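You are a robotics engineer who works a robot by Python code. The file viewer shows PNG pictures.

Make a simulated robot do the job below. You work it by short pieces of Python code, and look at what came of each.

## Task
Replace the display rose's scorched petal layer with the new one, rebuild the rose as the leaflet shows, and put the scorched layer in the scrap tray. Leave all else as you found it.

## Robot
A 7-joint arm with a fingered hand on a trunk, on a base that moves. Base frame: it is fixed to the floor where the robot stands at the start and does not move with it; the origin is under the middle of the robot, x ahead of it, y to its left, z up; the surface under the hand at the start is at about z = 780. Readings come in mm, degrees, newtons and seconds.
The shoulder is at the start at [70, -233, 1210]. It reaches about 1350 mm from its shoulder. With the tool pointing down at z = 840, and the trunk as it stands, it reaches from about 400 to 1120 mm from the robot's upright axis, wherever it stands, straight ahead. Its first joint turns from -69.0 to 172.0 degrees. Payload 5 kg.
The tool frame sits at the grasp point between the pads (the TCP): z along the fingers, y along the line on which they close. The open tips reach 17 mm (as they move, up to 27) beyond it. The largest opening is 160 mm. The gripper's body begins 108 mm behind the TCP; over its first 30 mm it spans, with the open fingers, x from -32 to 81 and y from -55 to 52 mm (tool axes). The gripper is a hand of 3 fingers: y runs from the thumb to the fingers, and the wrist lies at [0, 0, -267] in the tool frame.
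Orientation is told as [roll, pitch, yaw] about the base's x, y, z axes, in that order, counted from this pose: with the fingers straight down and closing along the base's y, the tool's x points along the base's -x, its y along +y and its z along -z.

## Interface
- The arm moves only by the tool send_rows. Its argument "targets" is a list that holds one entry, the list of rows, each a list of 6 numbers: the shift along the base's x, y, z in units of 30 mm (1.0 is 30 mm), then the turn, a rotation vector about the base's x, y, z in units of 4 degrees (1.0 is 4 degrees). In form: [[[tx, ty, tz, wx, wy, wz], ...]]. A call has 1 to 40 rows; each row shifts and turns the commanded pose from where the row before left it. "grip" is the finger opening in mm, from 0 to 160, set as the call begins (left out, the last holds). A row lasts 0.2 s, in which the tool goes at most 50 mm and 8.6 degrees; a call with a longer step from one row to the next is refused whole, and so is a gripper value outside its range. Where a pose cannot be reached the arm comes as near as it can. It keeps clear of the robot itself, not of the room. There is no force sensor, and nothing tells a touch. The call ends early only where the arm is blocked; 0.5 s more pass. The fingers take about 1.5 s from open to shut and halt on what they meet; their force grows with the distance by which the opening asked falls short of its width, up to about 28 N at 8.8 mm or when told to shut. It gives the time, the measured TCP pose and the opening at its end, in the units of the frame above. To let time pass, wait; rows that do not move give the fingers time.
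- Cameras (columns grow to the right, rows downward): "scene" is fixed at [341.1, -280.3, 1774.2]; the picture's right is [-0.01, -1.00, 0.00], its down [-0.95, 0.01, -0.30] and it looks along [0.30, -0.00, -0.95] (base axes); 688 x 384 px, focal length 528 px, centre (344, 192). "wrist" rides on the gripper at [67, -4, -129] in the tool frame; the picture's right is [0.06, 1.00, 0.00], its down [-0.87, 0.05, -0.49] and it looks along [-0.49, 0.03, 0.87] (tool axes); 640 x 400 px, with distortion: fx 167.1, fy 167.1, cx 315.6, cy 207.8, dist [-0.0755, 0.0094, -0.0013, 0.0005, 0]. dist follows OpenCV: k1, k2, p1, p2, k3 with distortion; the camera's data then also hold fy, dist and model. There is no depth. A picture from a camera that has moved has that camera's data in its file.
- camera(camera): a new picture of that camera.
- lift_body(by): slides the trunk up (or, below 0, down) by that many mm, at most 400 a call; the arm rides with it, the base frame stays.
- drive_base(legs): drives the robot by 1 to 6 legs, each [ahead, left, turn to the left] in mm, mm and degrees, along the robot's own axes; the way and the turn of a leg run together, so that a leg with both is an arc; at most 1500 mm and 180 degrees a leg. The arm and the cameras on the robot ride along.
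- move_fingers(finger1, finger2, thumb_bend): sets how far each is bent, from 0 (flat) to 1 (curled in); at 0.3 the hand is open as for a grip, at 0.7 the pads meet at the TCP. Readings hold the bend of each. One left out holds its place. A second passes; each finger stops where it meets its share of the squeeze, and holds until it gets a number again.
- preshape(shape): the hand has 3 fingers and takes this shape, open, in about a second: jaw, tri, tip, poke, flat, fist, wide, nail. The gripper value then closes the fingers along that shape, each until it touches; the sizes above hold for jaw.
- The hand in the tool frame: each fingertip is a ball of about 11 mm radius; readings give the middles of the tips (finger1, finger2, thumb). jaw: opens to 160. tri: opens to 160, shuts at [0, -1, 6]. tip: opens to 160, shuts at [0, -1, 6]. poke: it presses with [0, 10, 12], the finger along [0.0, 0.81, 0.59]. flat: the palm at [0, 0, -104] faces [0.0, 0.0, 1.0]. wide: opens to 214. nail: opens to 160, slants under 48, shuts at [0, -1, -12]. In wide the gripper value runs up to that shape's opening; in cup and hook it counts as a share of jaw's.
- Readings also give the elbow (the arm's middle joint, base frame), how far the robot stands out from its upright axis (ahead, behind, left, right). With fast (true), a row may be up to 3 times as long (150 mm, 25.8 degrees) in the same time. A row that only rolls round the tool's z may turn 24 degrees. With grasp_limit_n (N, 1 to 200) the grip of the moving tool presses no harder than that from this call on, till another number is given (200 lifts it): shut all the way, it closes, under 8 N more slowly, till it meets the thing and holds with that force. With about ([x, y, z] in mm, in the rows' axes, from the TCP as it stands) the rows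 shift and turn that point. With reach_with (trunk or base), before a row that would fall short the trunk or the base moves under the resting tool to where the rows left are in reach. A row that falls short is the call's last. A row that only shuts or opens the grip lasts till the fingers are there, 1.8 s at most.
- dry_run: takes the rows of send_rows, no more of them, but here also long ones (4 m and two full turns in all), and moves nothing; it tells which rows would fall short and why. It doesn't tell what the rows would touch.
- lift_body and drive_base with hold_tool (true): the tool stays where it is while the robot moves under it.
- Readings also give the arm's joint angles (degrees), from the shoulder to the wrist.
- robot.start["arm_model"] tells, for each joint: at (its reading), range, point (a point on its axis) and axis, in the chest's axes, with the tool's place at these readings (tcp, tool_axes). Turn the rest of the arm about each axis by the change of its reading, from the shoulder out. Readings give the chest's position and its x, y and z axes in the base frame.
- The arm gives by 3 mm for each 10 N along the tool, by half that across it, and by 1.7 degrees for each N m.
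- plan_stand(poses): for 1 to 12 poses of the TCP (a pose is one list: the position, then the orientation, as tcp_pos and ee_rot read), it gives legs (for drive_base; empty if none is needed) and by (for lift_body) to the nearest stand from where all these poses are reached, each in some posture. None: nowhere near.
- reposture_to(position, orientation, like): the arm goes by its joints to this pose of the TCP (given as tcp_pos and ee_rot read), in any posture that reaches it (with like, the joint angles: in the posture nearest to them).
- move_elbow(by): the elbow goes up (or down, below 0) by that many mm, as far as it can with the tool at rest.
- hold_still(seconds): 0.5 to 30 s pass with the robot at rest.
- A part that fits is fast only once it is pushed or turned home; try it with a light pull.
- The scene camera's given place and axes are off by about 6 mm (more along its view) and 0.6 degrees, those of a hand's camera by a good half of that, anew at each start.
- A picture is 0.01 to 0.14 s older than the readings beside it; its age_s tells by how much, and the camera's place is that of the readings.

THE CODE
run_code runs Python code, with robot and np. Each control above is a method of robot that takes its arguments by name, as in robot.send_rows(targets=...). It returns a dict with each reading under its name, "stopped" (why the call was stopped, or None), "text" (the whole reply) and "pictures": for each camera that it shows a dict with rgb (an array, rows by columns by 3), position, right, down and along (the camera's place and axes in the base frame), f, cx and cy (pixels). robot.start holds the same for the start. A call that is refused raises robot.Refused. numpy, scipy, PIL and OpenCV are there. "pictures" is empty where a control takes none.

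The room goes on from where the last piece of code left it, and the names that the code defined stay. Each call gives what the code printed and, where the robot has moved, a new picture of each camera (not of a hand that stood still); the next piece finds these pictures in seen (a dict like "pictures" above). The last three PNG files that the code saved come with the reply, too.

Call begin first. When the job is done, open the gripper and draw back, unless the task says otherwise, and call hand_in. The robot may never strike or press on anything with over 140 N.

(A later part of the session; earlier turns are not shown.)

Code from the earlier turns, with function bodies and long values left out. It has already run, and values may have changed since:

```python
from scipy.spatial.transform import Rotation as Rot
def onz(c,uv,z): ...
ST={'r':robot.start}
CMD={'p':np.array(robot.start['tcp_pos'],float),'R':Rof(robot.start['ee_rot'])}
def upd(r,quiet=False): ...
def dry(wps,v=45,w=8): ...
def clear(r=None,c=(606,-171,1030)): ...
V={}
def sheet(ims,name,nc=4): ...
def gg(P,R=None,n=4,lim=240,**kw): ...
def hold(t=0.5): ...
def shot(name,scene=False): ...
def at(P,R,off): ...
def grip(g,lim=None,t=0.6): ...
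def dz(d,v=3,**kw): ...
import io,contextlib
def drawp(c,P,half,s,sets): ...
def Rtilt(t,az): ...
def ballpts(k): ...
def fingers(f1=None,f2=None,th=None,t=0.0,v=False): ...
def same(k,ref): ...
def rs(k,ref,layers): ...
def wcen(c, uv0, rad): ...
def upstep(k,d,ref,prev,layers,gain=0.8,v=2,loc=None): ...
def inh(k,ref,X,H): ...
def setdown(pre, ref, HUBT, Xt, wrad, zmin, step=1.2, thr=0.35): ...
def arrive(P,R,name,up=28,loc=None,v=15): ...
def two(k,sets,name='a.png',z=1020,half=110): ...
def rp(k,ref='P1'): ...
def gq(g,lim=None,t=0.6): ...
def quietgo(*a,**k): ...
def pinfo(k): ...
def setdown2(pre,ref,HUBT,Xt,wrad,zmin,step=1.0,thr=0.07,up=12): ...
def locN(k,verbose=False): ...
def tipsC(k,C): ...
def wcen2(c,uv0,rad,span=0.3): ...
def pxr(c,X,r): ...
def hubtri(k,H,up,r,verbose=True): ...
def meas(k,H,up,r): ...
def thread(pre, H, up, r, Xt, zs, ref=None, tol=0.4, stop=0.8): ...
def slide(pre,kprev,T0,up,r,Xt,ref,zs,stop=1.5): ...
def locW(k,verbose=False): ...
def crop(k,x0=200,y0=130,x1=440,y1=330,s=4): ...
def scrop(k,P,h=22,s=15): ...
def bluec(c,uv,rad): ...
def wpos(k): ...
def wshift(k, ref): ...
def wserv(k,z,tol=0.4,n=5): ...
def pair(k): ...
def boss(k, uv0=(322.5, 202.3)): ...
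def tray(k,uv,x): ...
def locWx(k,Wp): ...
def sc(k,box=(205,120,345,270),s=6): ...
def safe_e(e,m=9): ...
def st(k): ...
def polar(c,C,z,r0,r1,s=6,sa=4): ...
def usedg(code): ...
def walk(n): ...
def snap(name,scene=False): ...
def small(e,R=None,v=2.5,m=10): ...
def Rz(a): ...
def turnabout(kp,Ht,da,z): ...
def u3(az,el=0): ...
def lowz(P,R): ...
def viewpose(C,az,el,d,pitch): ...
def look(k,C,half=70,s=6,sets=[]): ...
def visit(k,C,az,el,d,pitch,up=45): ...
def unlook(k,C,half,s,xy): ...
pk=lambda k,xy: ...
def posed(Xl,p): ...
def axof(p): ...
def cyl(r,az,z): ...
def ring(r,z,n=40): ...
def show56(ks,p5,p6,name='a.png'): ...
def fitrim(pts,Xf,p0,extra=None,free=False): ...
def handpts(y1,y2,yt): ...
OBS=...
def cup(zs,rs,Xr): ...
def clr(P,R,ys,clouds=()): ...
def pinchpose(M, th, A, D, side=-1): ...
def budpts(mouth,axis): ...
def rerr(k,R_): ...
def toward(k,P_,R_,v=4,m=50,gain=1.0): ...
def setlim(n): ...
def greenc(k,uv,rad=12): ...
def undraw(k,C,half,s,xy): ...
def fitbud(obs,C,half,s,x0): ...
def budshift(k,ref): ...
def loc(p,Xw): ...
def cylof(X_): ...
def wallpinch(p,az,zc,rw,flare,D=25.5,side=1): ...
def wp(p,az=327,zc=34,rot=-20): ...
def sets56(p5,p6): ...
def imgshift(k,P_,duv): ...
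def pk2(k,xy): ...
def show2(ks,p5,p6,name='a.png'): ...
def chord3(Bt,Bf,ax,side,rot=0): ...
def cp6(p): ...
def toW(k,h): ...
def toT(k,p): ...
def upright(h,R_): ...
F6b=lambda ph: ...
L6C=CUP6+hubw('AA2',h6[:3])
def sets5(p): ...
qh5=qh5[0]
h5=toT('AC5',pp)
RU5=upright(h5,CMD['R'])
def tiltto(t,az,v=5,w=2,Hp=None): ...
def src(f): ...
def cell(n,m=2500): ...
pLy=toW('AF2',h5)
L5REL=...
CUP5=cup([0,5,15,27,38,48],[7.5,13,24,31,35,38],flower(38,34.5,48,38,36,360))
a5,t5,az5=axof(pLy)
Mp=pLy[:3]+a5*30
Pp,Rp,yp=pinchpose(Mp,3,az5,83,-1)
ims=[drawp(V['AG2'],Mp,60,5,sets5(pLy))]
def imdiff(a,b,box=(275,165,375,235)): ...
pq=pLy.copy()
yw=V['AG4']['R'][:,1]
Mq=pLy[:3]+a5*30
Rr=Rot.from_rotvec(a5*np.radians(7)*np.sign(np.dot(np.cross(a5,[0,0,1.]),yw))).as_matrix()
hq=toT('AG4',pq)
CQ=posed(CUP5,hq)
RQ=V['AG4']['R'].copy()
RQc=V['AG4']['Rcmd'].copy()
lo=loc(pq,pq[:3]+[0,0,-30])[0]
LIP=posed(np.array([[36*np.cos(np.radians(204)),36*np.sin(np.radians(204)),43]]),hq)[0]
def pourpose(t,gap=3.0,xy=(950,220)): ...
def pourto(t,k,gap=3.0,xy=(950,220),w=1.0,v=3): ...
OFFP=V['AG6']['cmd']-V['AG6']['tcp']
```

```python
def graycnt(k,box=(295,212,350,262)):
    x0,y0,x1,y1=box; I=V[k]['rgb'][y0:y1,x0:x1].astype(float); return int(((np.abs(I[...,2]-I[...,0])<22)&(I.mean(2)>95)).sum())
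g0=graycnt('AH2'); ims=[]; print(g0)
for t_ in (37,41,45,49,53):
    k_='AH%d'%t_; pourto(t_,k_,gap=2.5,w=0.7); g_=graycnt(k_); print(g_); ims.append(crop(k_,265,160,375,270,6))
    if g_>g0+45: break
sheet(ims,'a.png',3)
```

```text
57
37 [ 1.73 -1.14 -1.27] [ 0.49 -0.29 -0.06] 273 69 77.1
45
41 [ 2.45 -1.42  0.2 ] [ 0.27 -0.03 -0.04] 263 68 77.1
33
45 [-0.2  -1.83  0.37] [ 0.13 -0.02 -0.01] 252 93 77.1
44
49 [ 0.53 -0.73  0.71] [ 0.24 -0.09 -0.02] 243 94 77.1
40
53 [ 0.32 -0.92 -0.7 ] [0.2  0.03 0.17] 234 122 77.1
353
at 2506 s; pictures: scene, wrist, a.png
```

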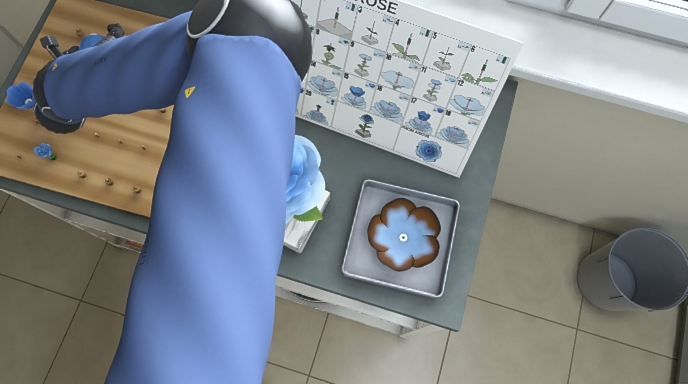

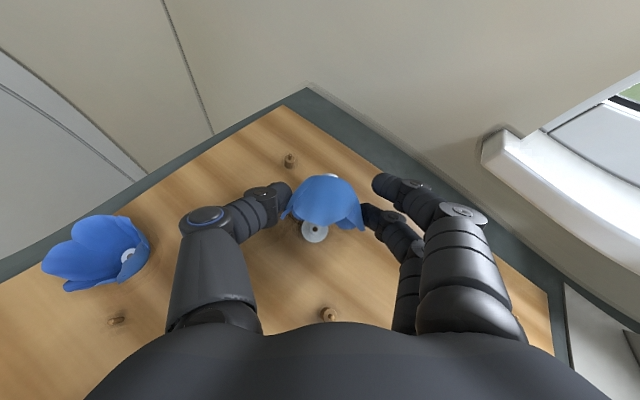

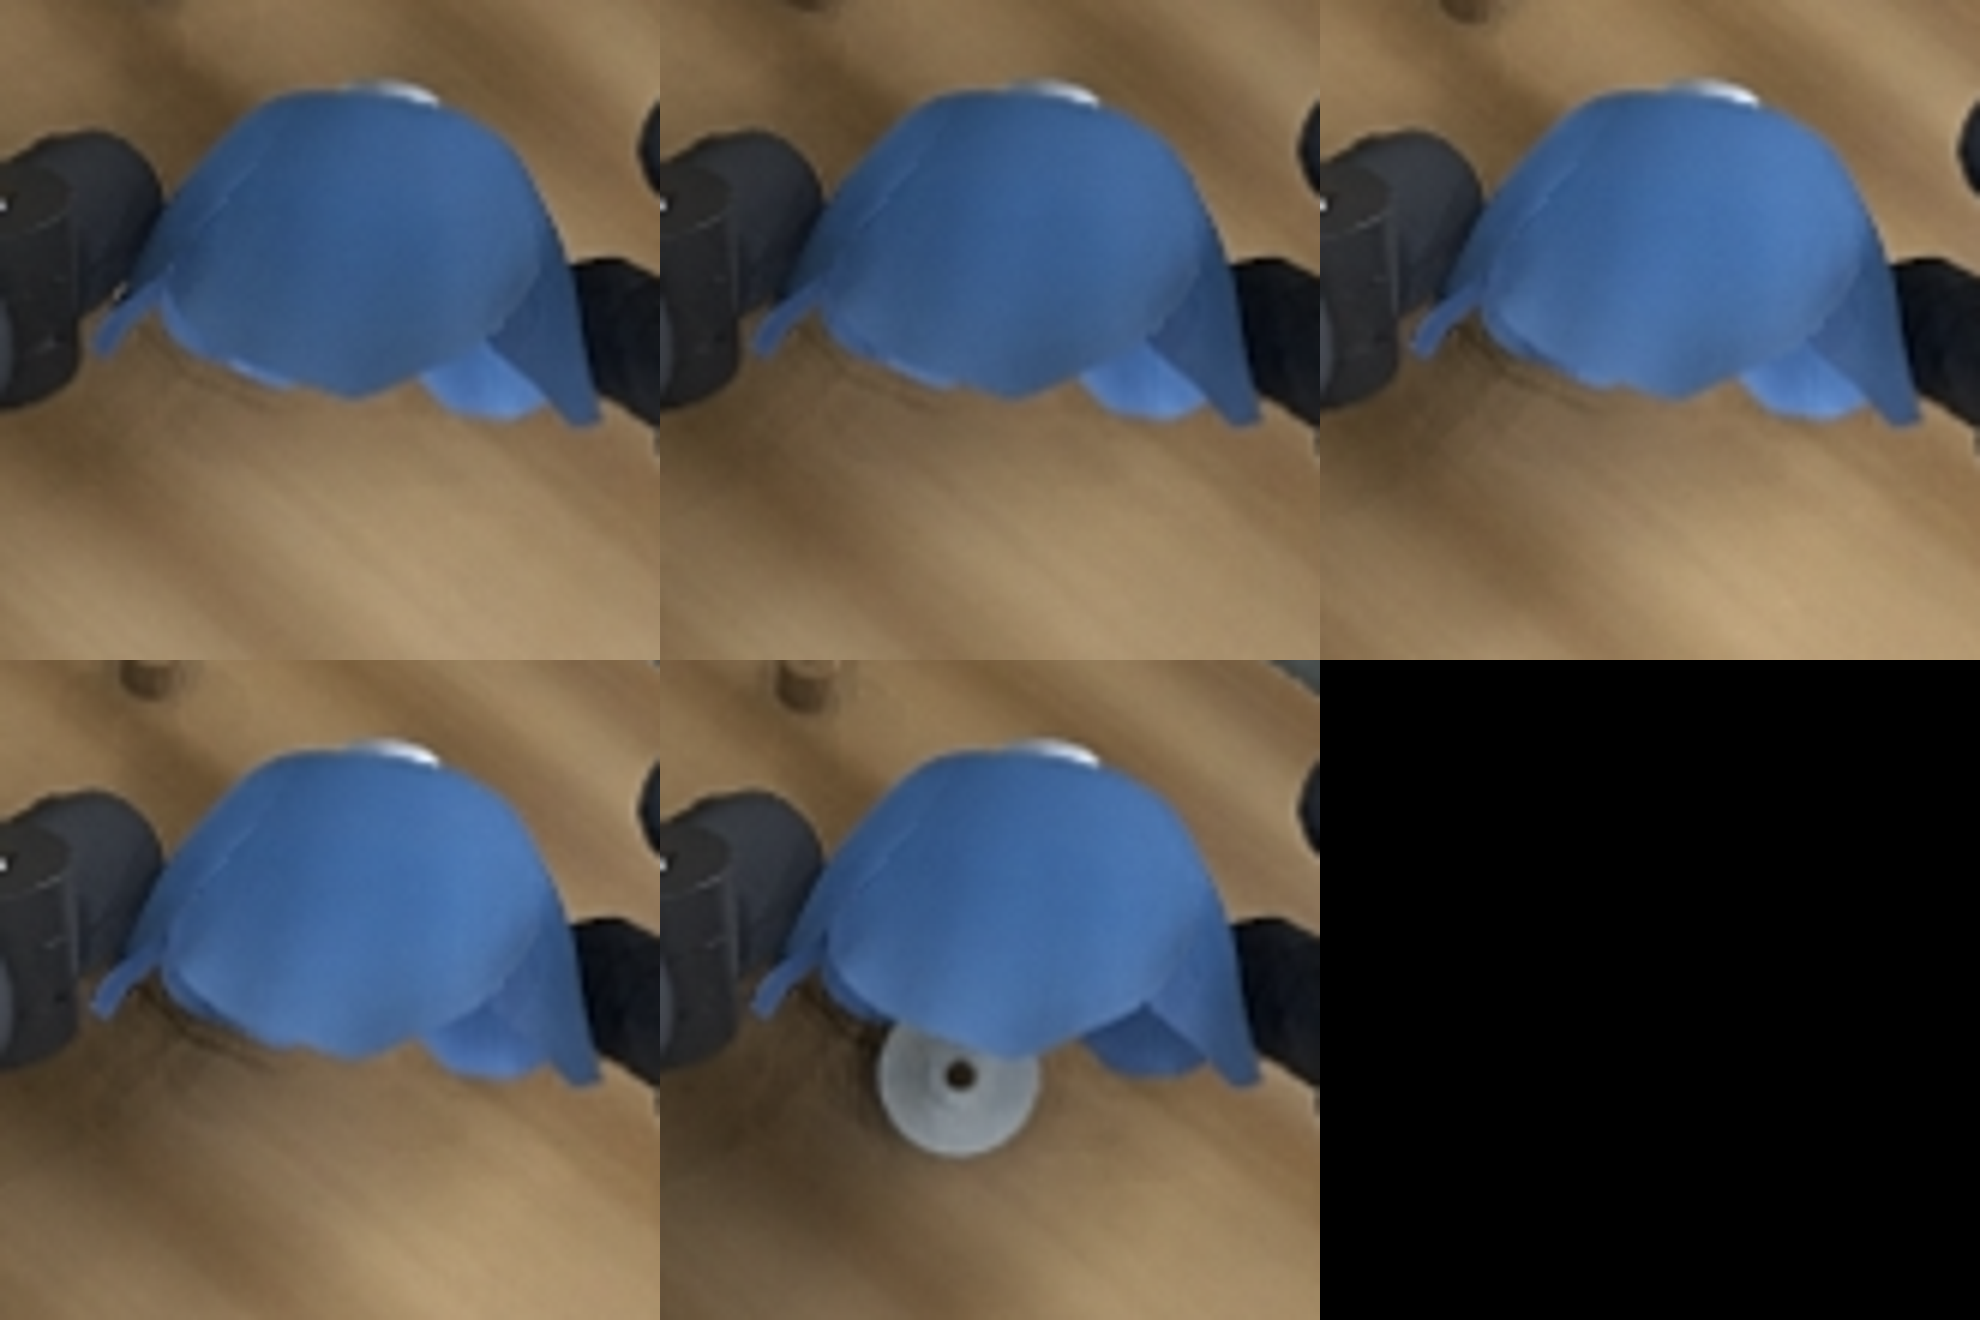

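```python
ub=u3(az5+180) if False else np.array([np.cos(np.radians(az5+180)),np.sin(np.radians(az5+180)),0]); ims=[]
for i,d_ in enumerate((8,8,9)):
    small(ub*d_,v=1.2); k_='AI%d'%i; shot(k_); ims.append(crop(k_,265,160,375,280,6))
sheet(ims,'a.png',3)
```

```text
at 2513 s; pictures: scene, wrist, a.png
```

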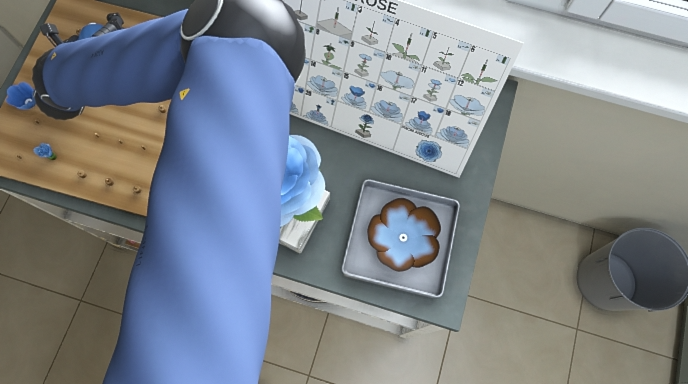

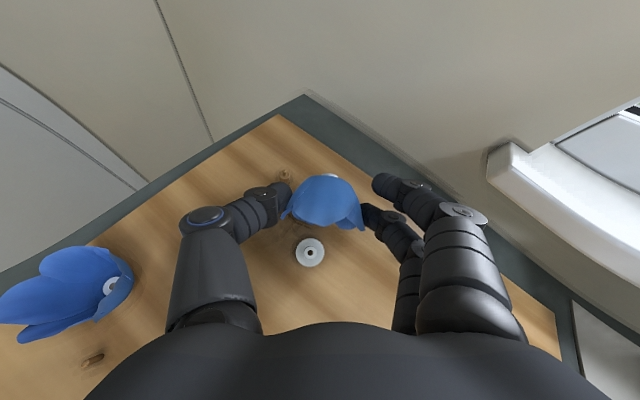

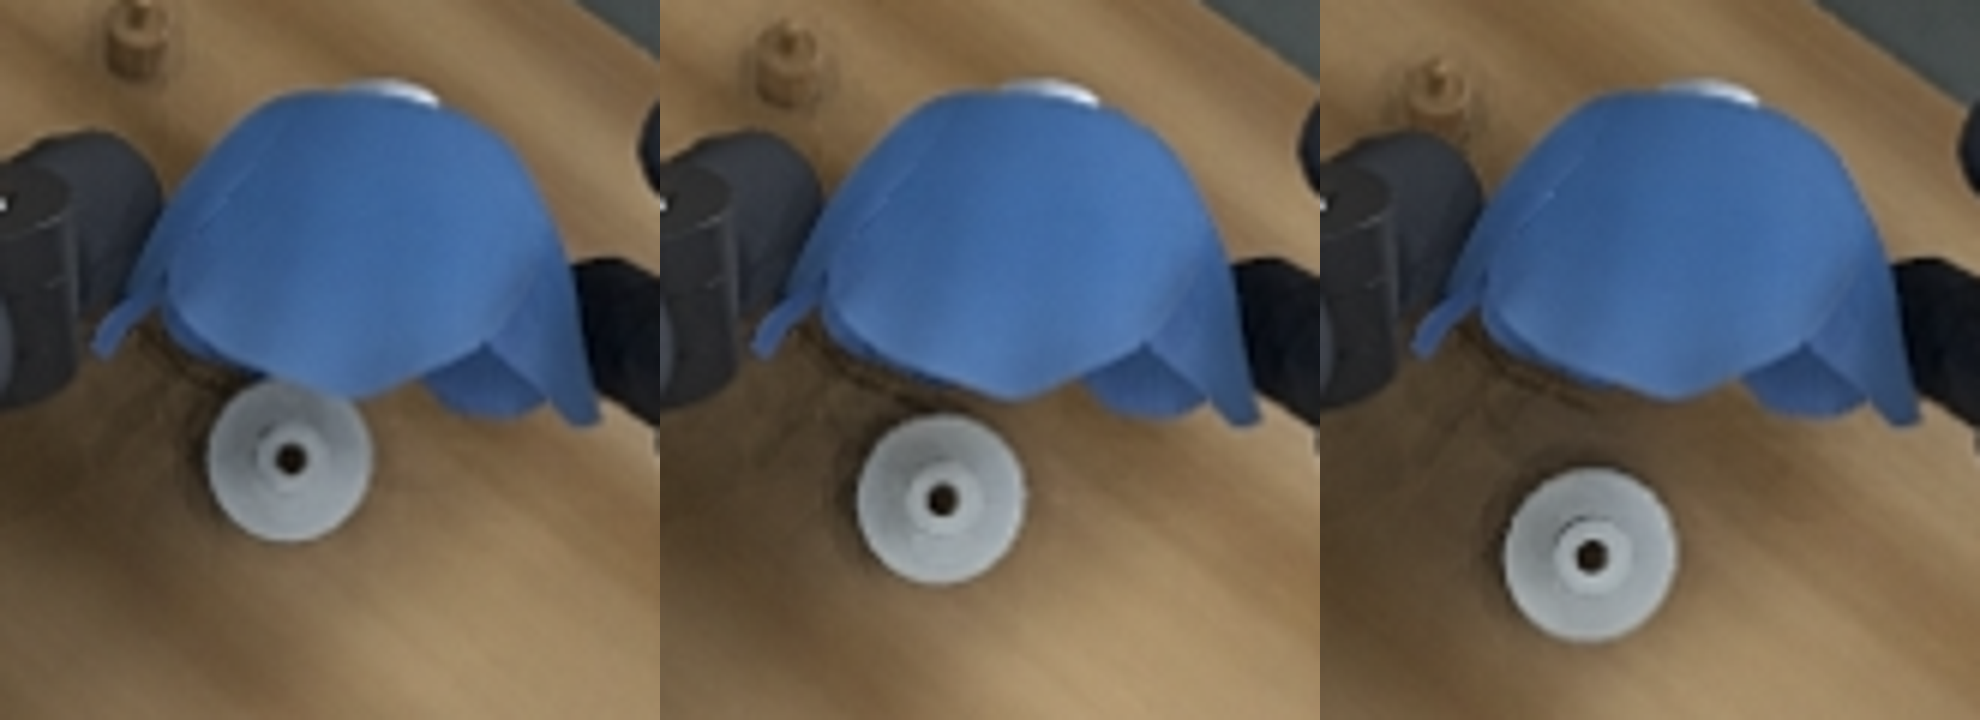

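```python
c_=V['AI2']; qw=wcen2(c_,(310,252),14.3); W18P=onz(c_,qw[0],791); print(qw,W18P)
WCL=W18P+ring(14.5,0,24)
for xy in ((1000,200),(1005,205),(995,195)):
    S_=np.r_[np.array(xy)-pLy[:2],0]; Wl=posed(CUP5,pLy)+S_
    print(xy,clr(L5REL['tcp']+S_,L5REL['R'],(53,53,55),(WCL,)),clr(V['AG4']['tcp']+S_,V['AG4']['R'],(66,66,68),(WCL,)),(np.linalg.norm(Wl[:,None]-OBS[None,:,:3],axis=2)-OBS[None,:,3]).min().round(1),np.linalg.norm(Wl[:,None]-WCL[None],axis=2).min().round(1))
S5=np.r_[np.array([1002,203])-pLy[:2],0]
dry([(CMD['p']+[0,0,25],None),(V['AG4']['cmd']+S5+[0,0,25],RQc),(V['AG4']['cmd']+S5,None),(L5REL['cmd']+S5,L5REL['Rcmd'])])
k_='AG1'; Xb=np.array([[1002,203,787.],[1022,208,787]]); drawp(V[k_],np.array([990,200,787.]),130,4,[(posed(CUP5,pLy)+S5,(255,0,0)),(WCL,(0,255,0))]).save('a.png')
```

```text
(array([309.55, 252.03]), array([28.56, 48.  ])) [936.59 216.22 791.  ]
(1000, 200) [ 5.8 12.8 12.8] [15.9 12.4 29.4] 43.8 2.3
(1005, 205) [ 5.8 15.6 18. ] [15.9 18.  34.9] 47.0 2.2
(995, 195) [ 5.8 10.1  7.8] [15.9  6.1 24.3] 40.9 3.2
every row is in reach
fingertips at the last pose, as now bent (base frame): [[1003.0, 153.0, 839.0], [987.0, 152.0, 812.0], [965.0, 231.0, 808.0]]
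at 2513 s; pictures: scene, wrist, a.png
```

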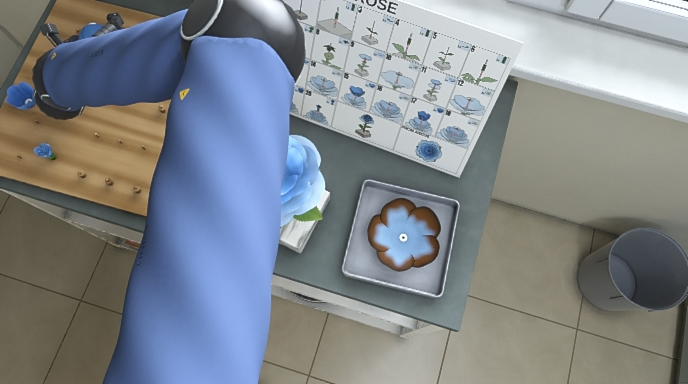

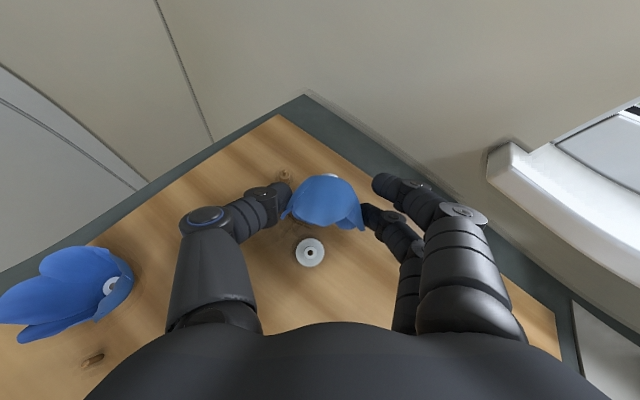

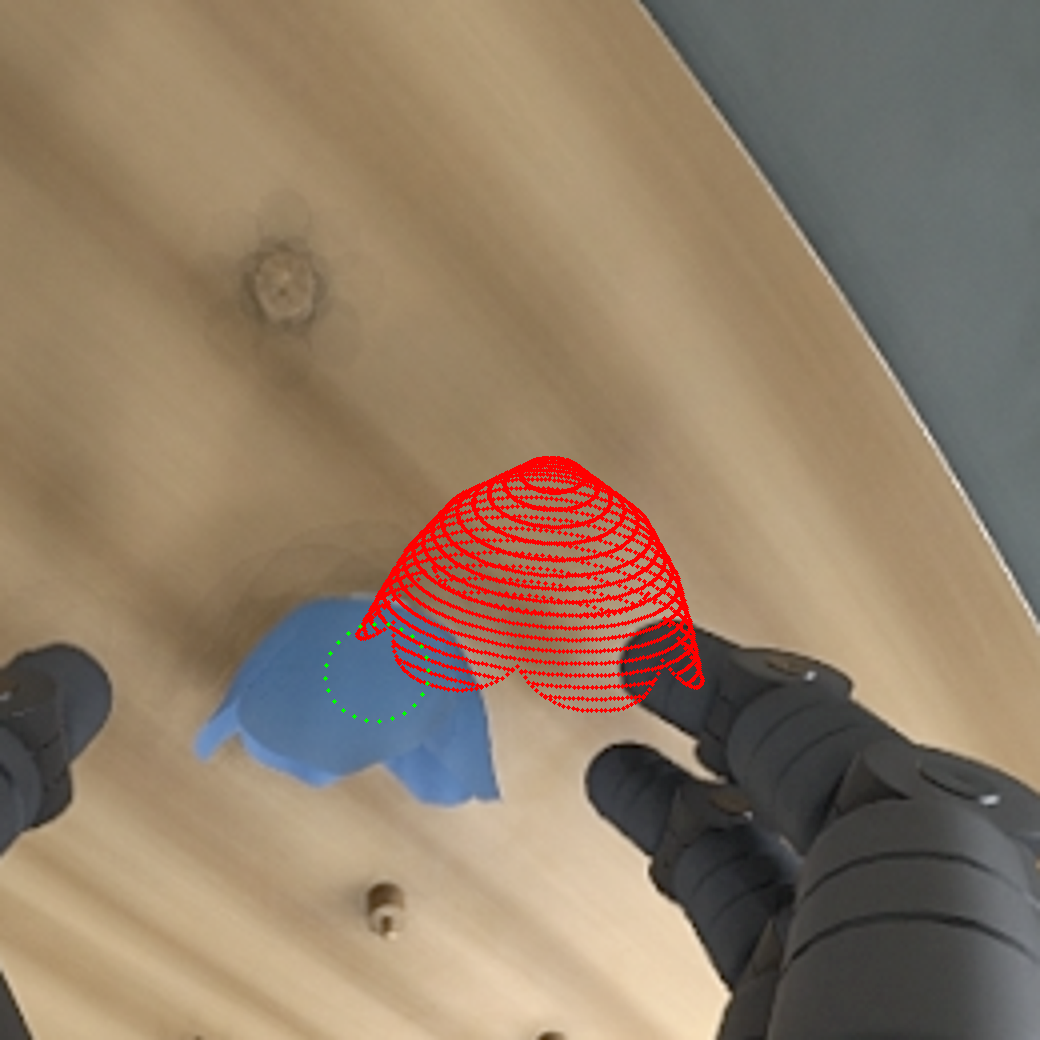

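```python
S5=np.r_[np.array([1018,203])-pLy[:2],0]; Wl=posed(CUP5,pLy)+S5
print(clr(L5REL['tcp']+S5,L5REL['R'],(53,53,55),(WCL,)),clr(V['AG4']['tcp']+S5,V['AG4']['R'],(60,60,62),(WCL,)),(np.linalg.norm(Wl[:,None]-OBS[None,:,:3],axis=2)-OBS[None,:,3]).min().round(1),np.linalg.norm(Wl[:,None]-WCL[None],axis=2).min().round(1))
dz(14,v=4,quiet=True)
with contextlib.redirect_stdout(io.StringIO()):
    gg(V['AG4']['cmd']+S5+[0,0,22],RQc,n=3,v=6,w=3,lim=200)
shot('AJ0'); print(imdiff('AG4','AJ0'),clear())
PD=V['AG4']['tcp']+S5; toward('AJ0',PD+[0,0,4],RQ,v=3,m=25); shot('AJ1'); print(V['AJ1']['tcp']-PD,rerr('AJ1',RQ))
for i in range(6):
    small([0,0,-1],v=1,m=2); shot('AJ2'); e_=V['AJ2']['tcp']-PD; d_=imdiff('AJ1','AJ2'); print(e_,d_)
    if e_[2]<0.3 or d_>70: break
sheet([crop(k_,255,150,390,275,6) for k_ in ('AJ1','AJ2')],'a.png',2)
```

```text
[ 5.8 16.2 20.9] [15.9 26.5 37.3] 43.5 9.4
65 [339, 339, 534, 530, 530]
[0.16 0.73 4.17] [-0.05 -0.07 -0.21]
[-0.1  -0.35  1.76] 10
[-0.1  -0.4   1.76] 27
[ 0.2  -0.7   1.61] 20
[-0.   -0.45  1.11] 7
[ 1.38  0.44 -0.1 ] 10
at 2528 s; pictures: scene, wrist, a.png
```

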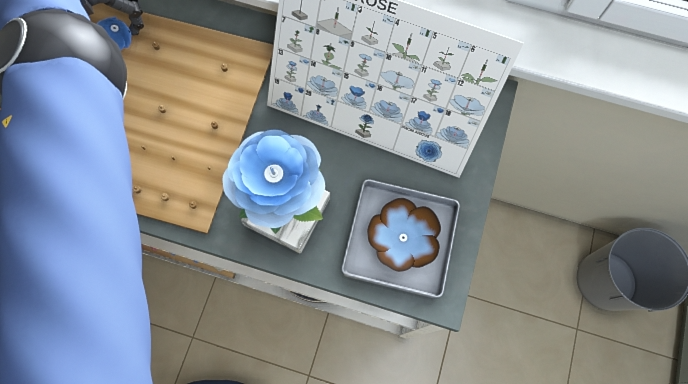

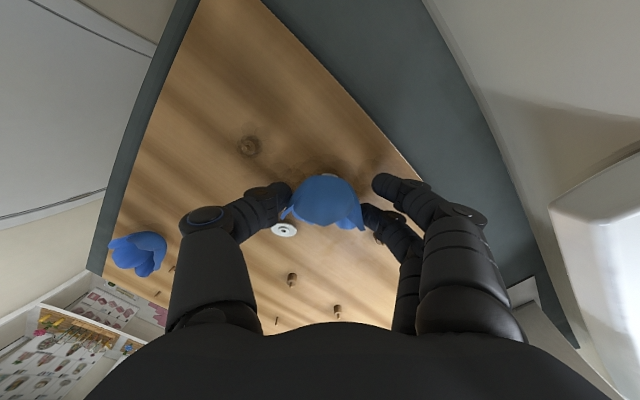

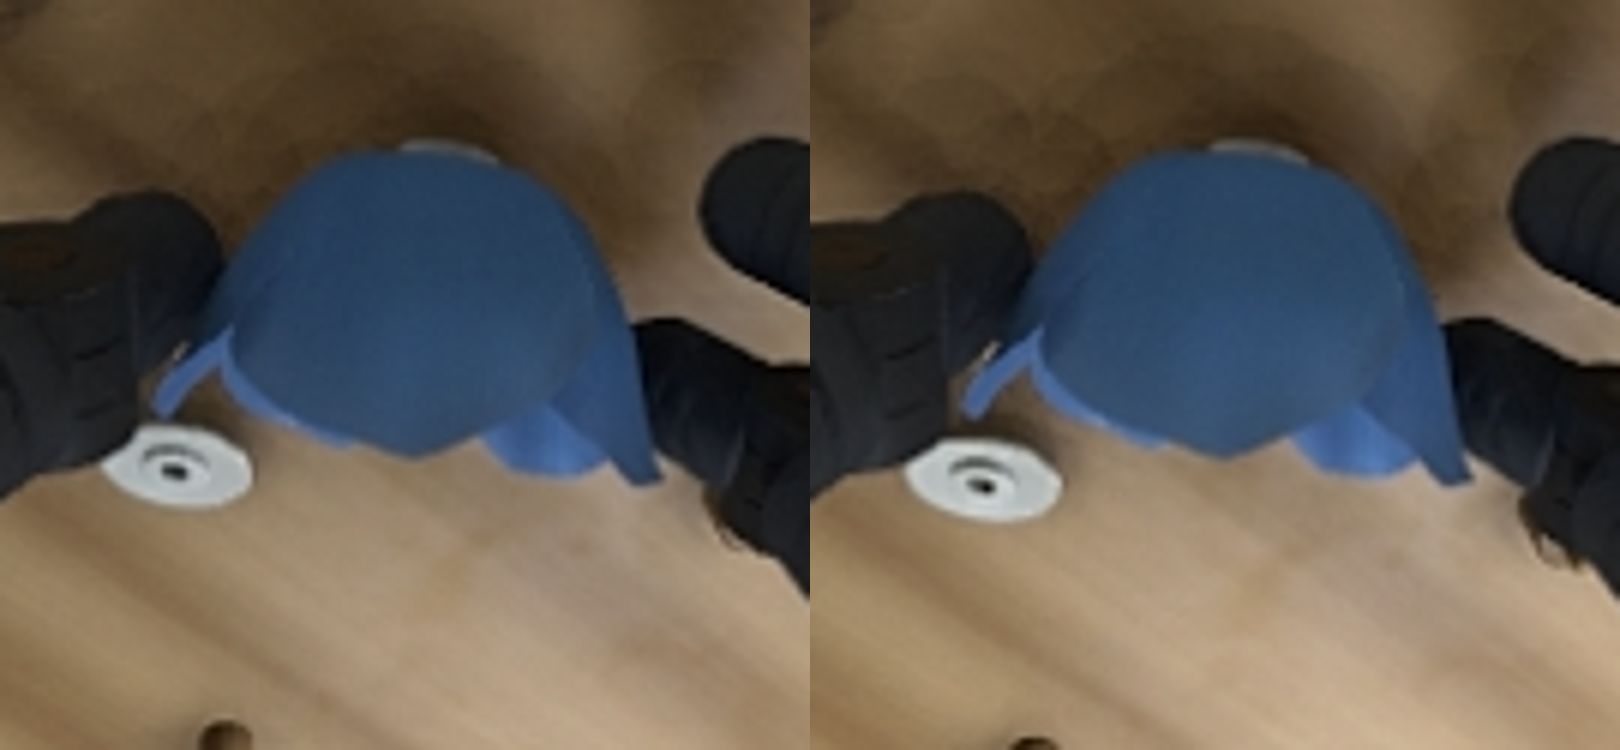

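```python
small([0,0,-0.7],v=1,m=2); shot('AJ3'); ims=[crop('AJ3',255,150,390,275,4)]
for a_,b_ in ((0.55,0.556),(0.535,0.545),(0.515,0.53),(0.49,0.50)):
    r=fingers(f1=0.49,f2=a_,th=b_,t=0.6); snap('AJ4'); print(r['fingertips'],imdiff('AJ3','AJ4')); ims.append(crop('AJ4',255,150,390,275,4))
pE=pLy.copy(); pE[:3]+=S5
ims.append(drawp(V['AJ4'],pE[:3]+a5*28,62,4,sets5(pE)))
sheet(ims,'a.png',3)
```

```text
[[15.5, 53.1, 6.0], [-14.7, 41.3, 6.8], [-0.1, -41.1, 5.6]] 326
[[15.5, 53.1, 6.0], [-15.0, 45.1, 5.8], [-0.4, -44.0, 4.7]] 576
[[15.5, 53.1, 6.0], [-13.9, 48.7, 6.2], [0.1, -46.3, 4.4]] 620
[[15.5, 53.1, 6.0], [-14.9, 52.1, 5.5], [-0.3, -51.7, 4.3]] 623
at 2536 s; pictures: scene, wrist, a.png
```

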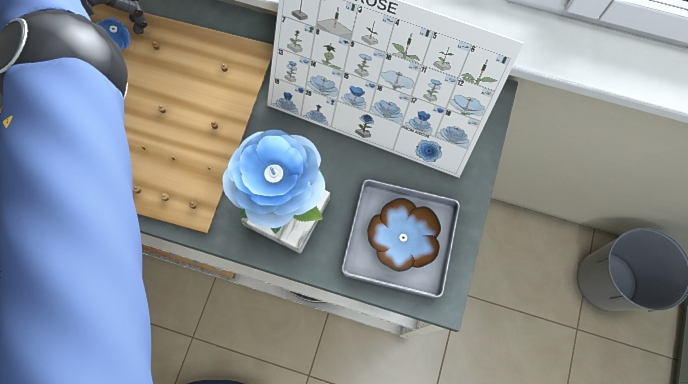

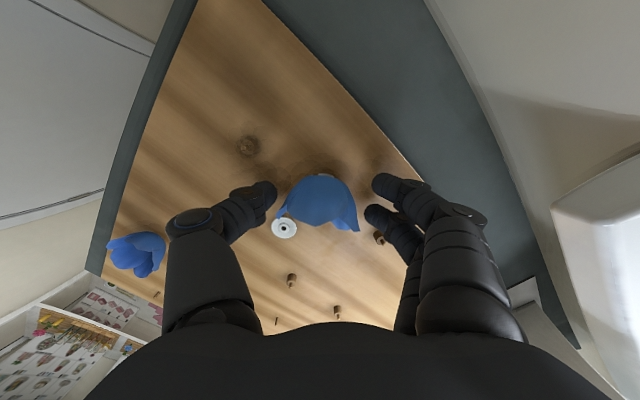

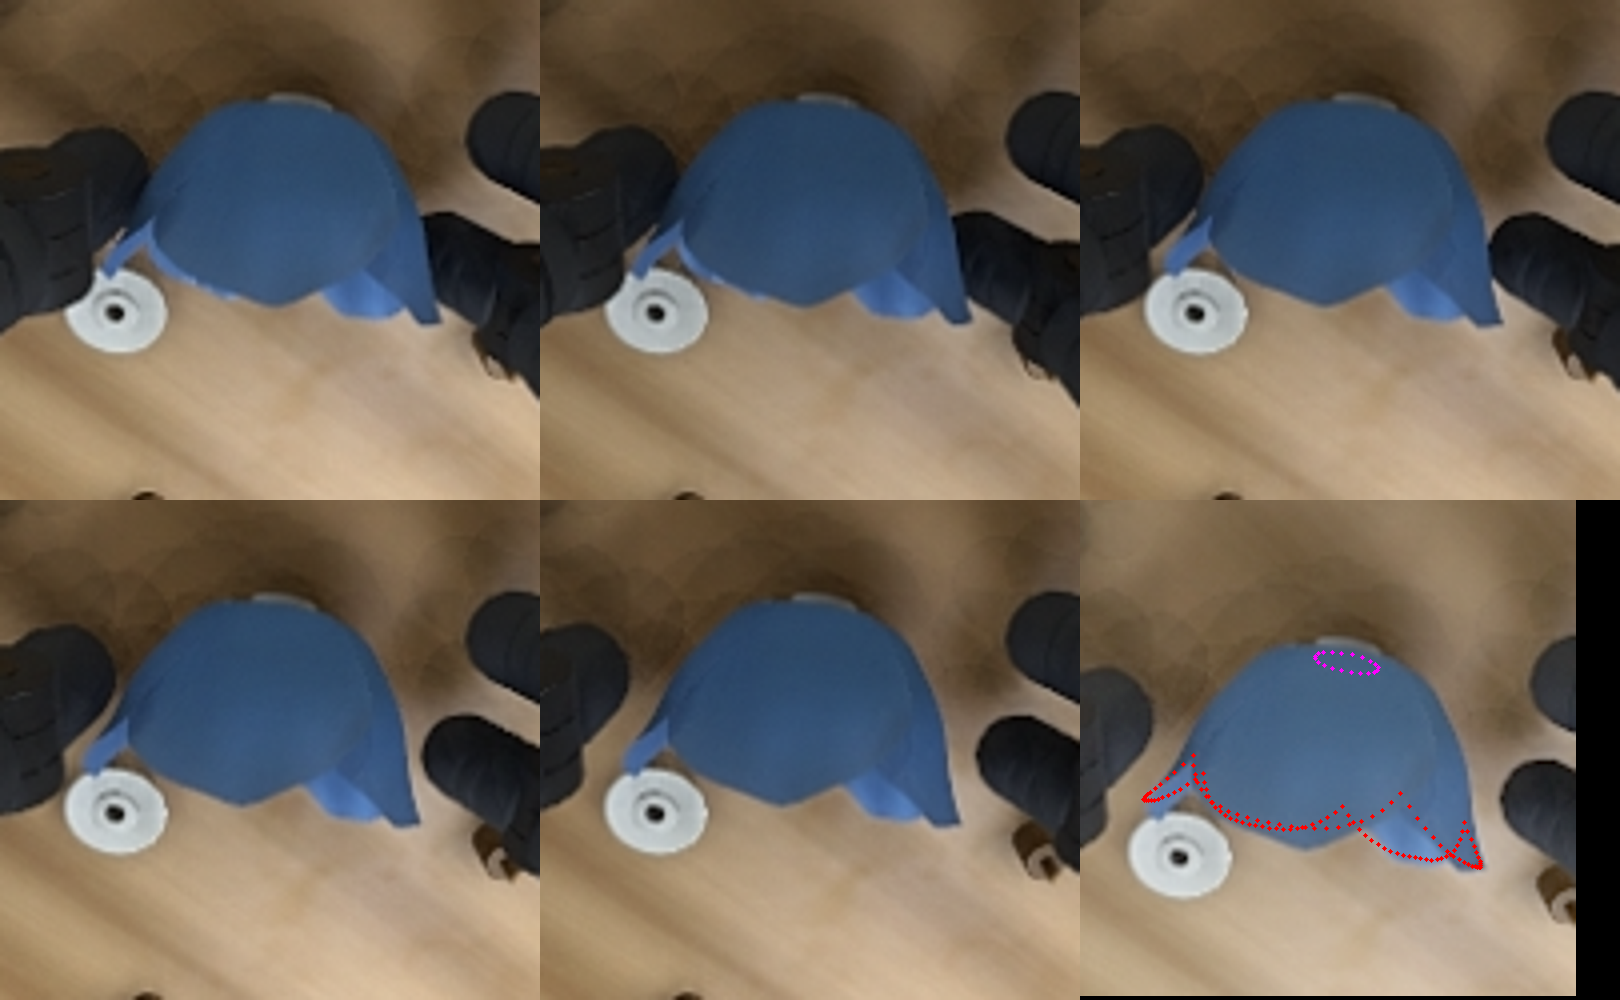

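```python
ims=[]
for i in range(4):
    hold(0.5); snap('AJ%d'%(5+i))
for k_ in ['AI0','AI1','AI2','AJ0','AJ1','AJ2','AJ3','AJ4','AJ5','AJ6','AJ7','AJ8']:
    ims.append(drawp(V[k_],W18P,24,10,[(WCL,(255,0,0))]))
sheet(ims,'a.png',4)
```

```text
at 2538 s; pictures: scene, wrist, a.png
```

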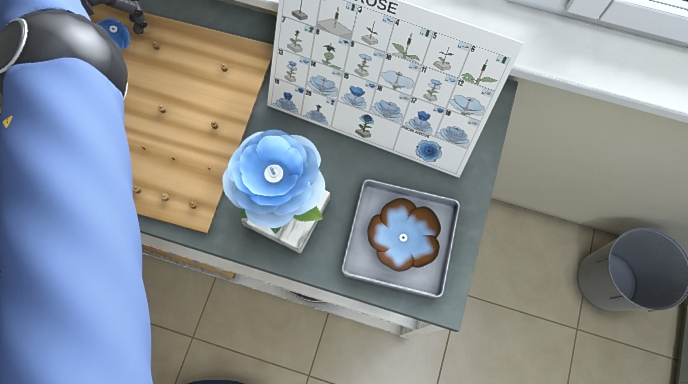

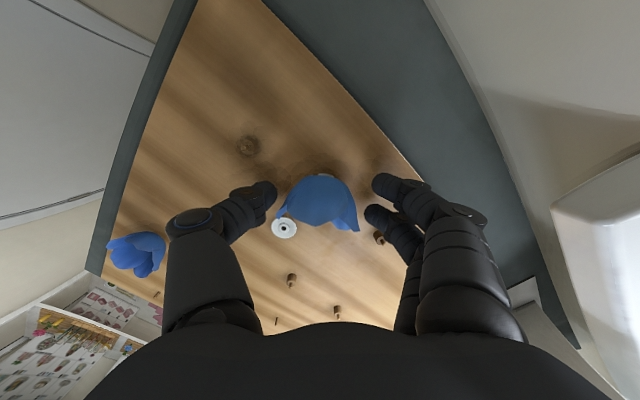

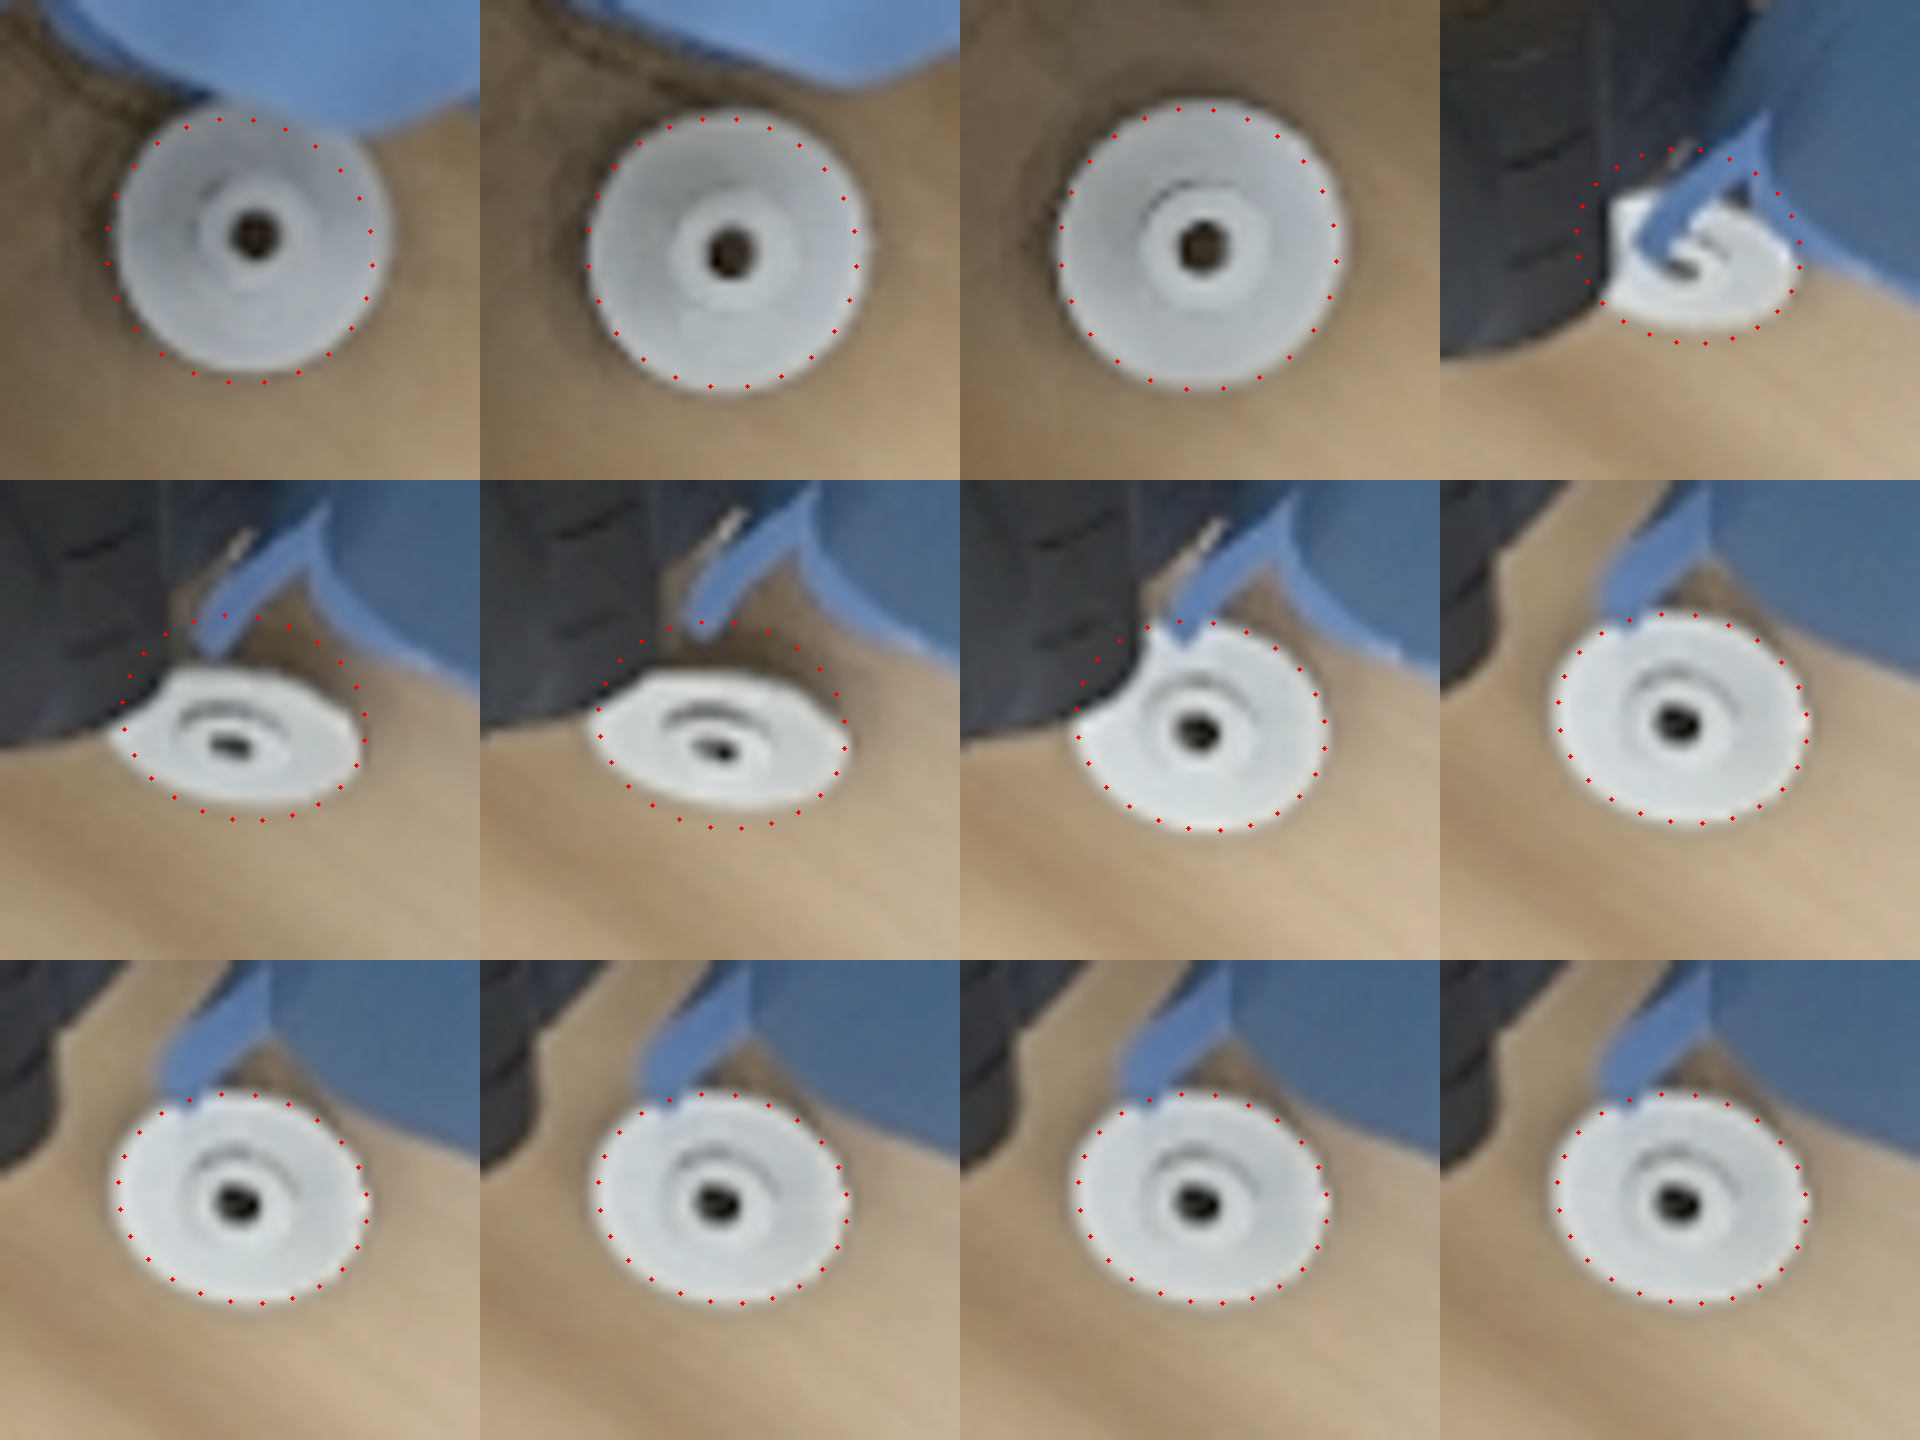

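```python
W5=posed(CUP5,pE); PG=L5REL['tcp']+S5; RG=L5REL['R']
P0_=V['AJ8']['tcp']+[0,0,28]; R0_=V['AJ8']['R']; rv=Rot.from_matrix(RG@R0_.T).as_rotvec()
cl_=np.array([clr(P0_+(PG+[-3,0,11]-P0_)*s_,Rot.from_rotvec(rv*s_).as_matrix()@R0_,(63,63,65),(W5,WCL)) for s_ in np.linspace(0,1,8)]).min(0); print(cl_); assert cl_.min()>6
gq(104,200); dz(28,v=5,quiet=True)
with contextlib.redirect_stdout(io.StringIO()):
    gg(L5REL['cmd']+S5+[-3,0,12],L5REL['Rcmd'],n=4,v=8,w=4,lim=200)
shot('AK0'); print(V['AK0']['tcp']-PG,rerr('AK0',RG),clear())
gq(80,200); toward('AK0',PG+[0,0,1],RG,v=2,m=20); shot('AK1'); print(V['AK1']['tcp']-PG,rerr('AK1',RG),wcen2(V['AK1'],qh5,7.3)[0]-qh5)
sheet([crop(k_,265,140,380,255,7) for k_ in ('AF4','AK1')],'a.png',2)
```

```text
[14.7 23.6 14.8 30.8]
[-2.61 -3.78 12.56] [-0.21 -0.19 -0.33] [300, 211, 300, 360, 396]
[0.92 0.53 2.04] [0.15 0.13 0.19] [-0.14  0.87]
at 2556 s; pictures: scene, wrist, a.png
```

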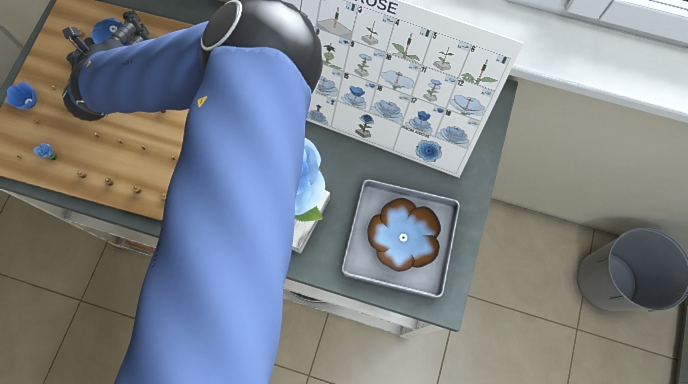

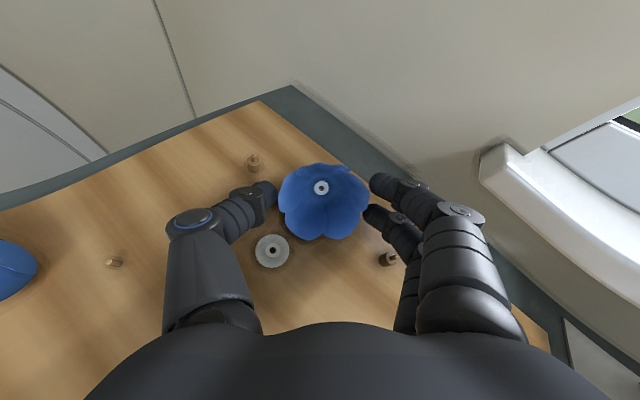

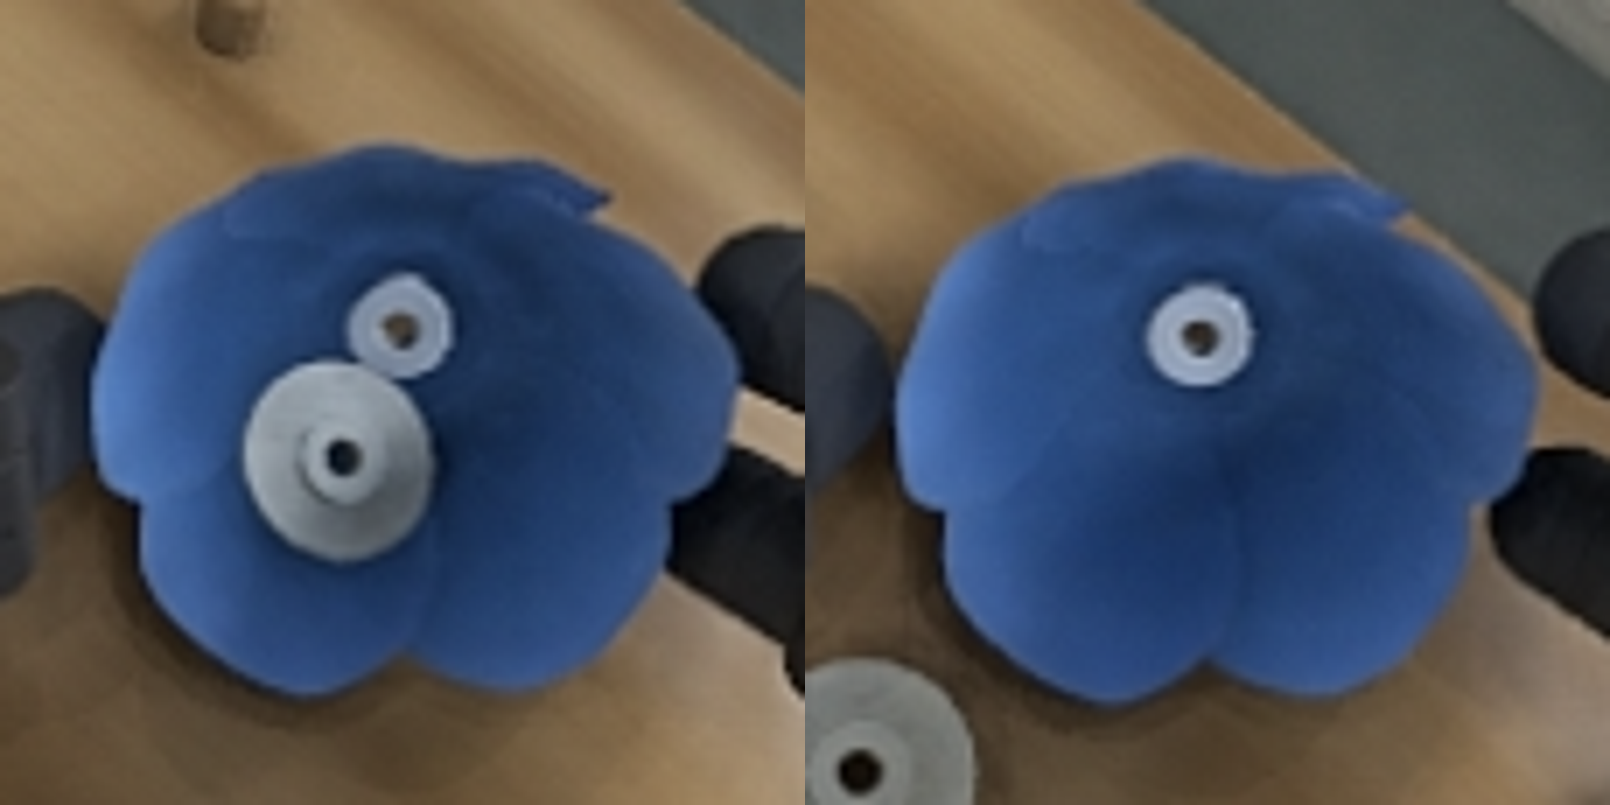

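```python
small([0,0,-1.2],v=1,m=2); shot('AK2'); print(wcen2(V['AK2'],qh5,7.3)[0]-qh5)
gq(70,200); grip(62,3); grip(44,3,1.0); shot('AK3'); q_=wcen2(V['AK3'],qh5,7.3)[0]; print(q_-qh5)
small([-2,-0.5,6],v=2); shot('AK4'); print(wcen2(V['AK4'],qh5,7.3)[0]-q_); small([-3,-0.5,9],v=2)
r=upd(robot.move_elbow(by=90)); dz(25,v=6,quiet=True)
with contextlib.redirect_stdout(io.StringIO()):
    gg(at(np.r_[900,190,850],RU5,h5[:3]),RU5,n=3,v=10,w=4,lim=200)
shot('AK5',True); print(wcen2(V['AK5'],qh5,7.3)[0]-q_,clear(),ST['r']['joint angles'],ST['r']['opening'])
pw=toW('AK5',h5); Cq=posed(np.array([[0,0,25.]]),pw)[0]
sheet([crop('AK3',265,140,380,255,7),drawp(V['AK5'],Cq,55,8,sets5(pw))],'a.png',2)
```

```text
[0.43 0.61]
grip 62 -> 62.7 [0.54, 0.54, 0.54] [[14.8, 41.5, 5.5], [-14.3, 41.9, 6.4], [0.5, -42.9, 4.0]] [989.7, 197.9, 819.8] [22.1, 55.5, -141.9]
grip 44 -> 58.5 [0.56, 0.56, 0.55] [[14.7, 40.7, 5.7], [-14.7, 39.4, 6.2], [0.6, -40.0, 4.5]] [989.6, 197.9, 819.7] [22.1, 55.5, -141.9]
[0.47 0.68]
[ 0.   -0.01]
t 2567.0 tcp [985.4, 196.9, 833.5] rot [22.1, 55.7, -141.9] open 58.5 stop None J [91.7, 0.8, -144.8, 82.1, -13.6, -47.2, -130.4]
[0.01 0.12] [381, 376, 488, 476, 470] [93.2, 0.4, -118.6, 63.0, -66.5, 13.6, -142.8] 58.3
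at 2574 s; pictures: scene, wrist, a.png
```

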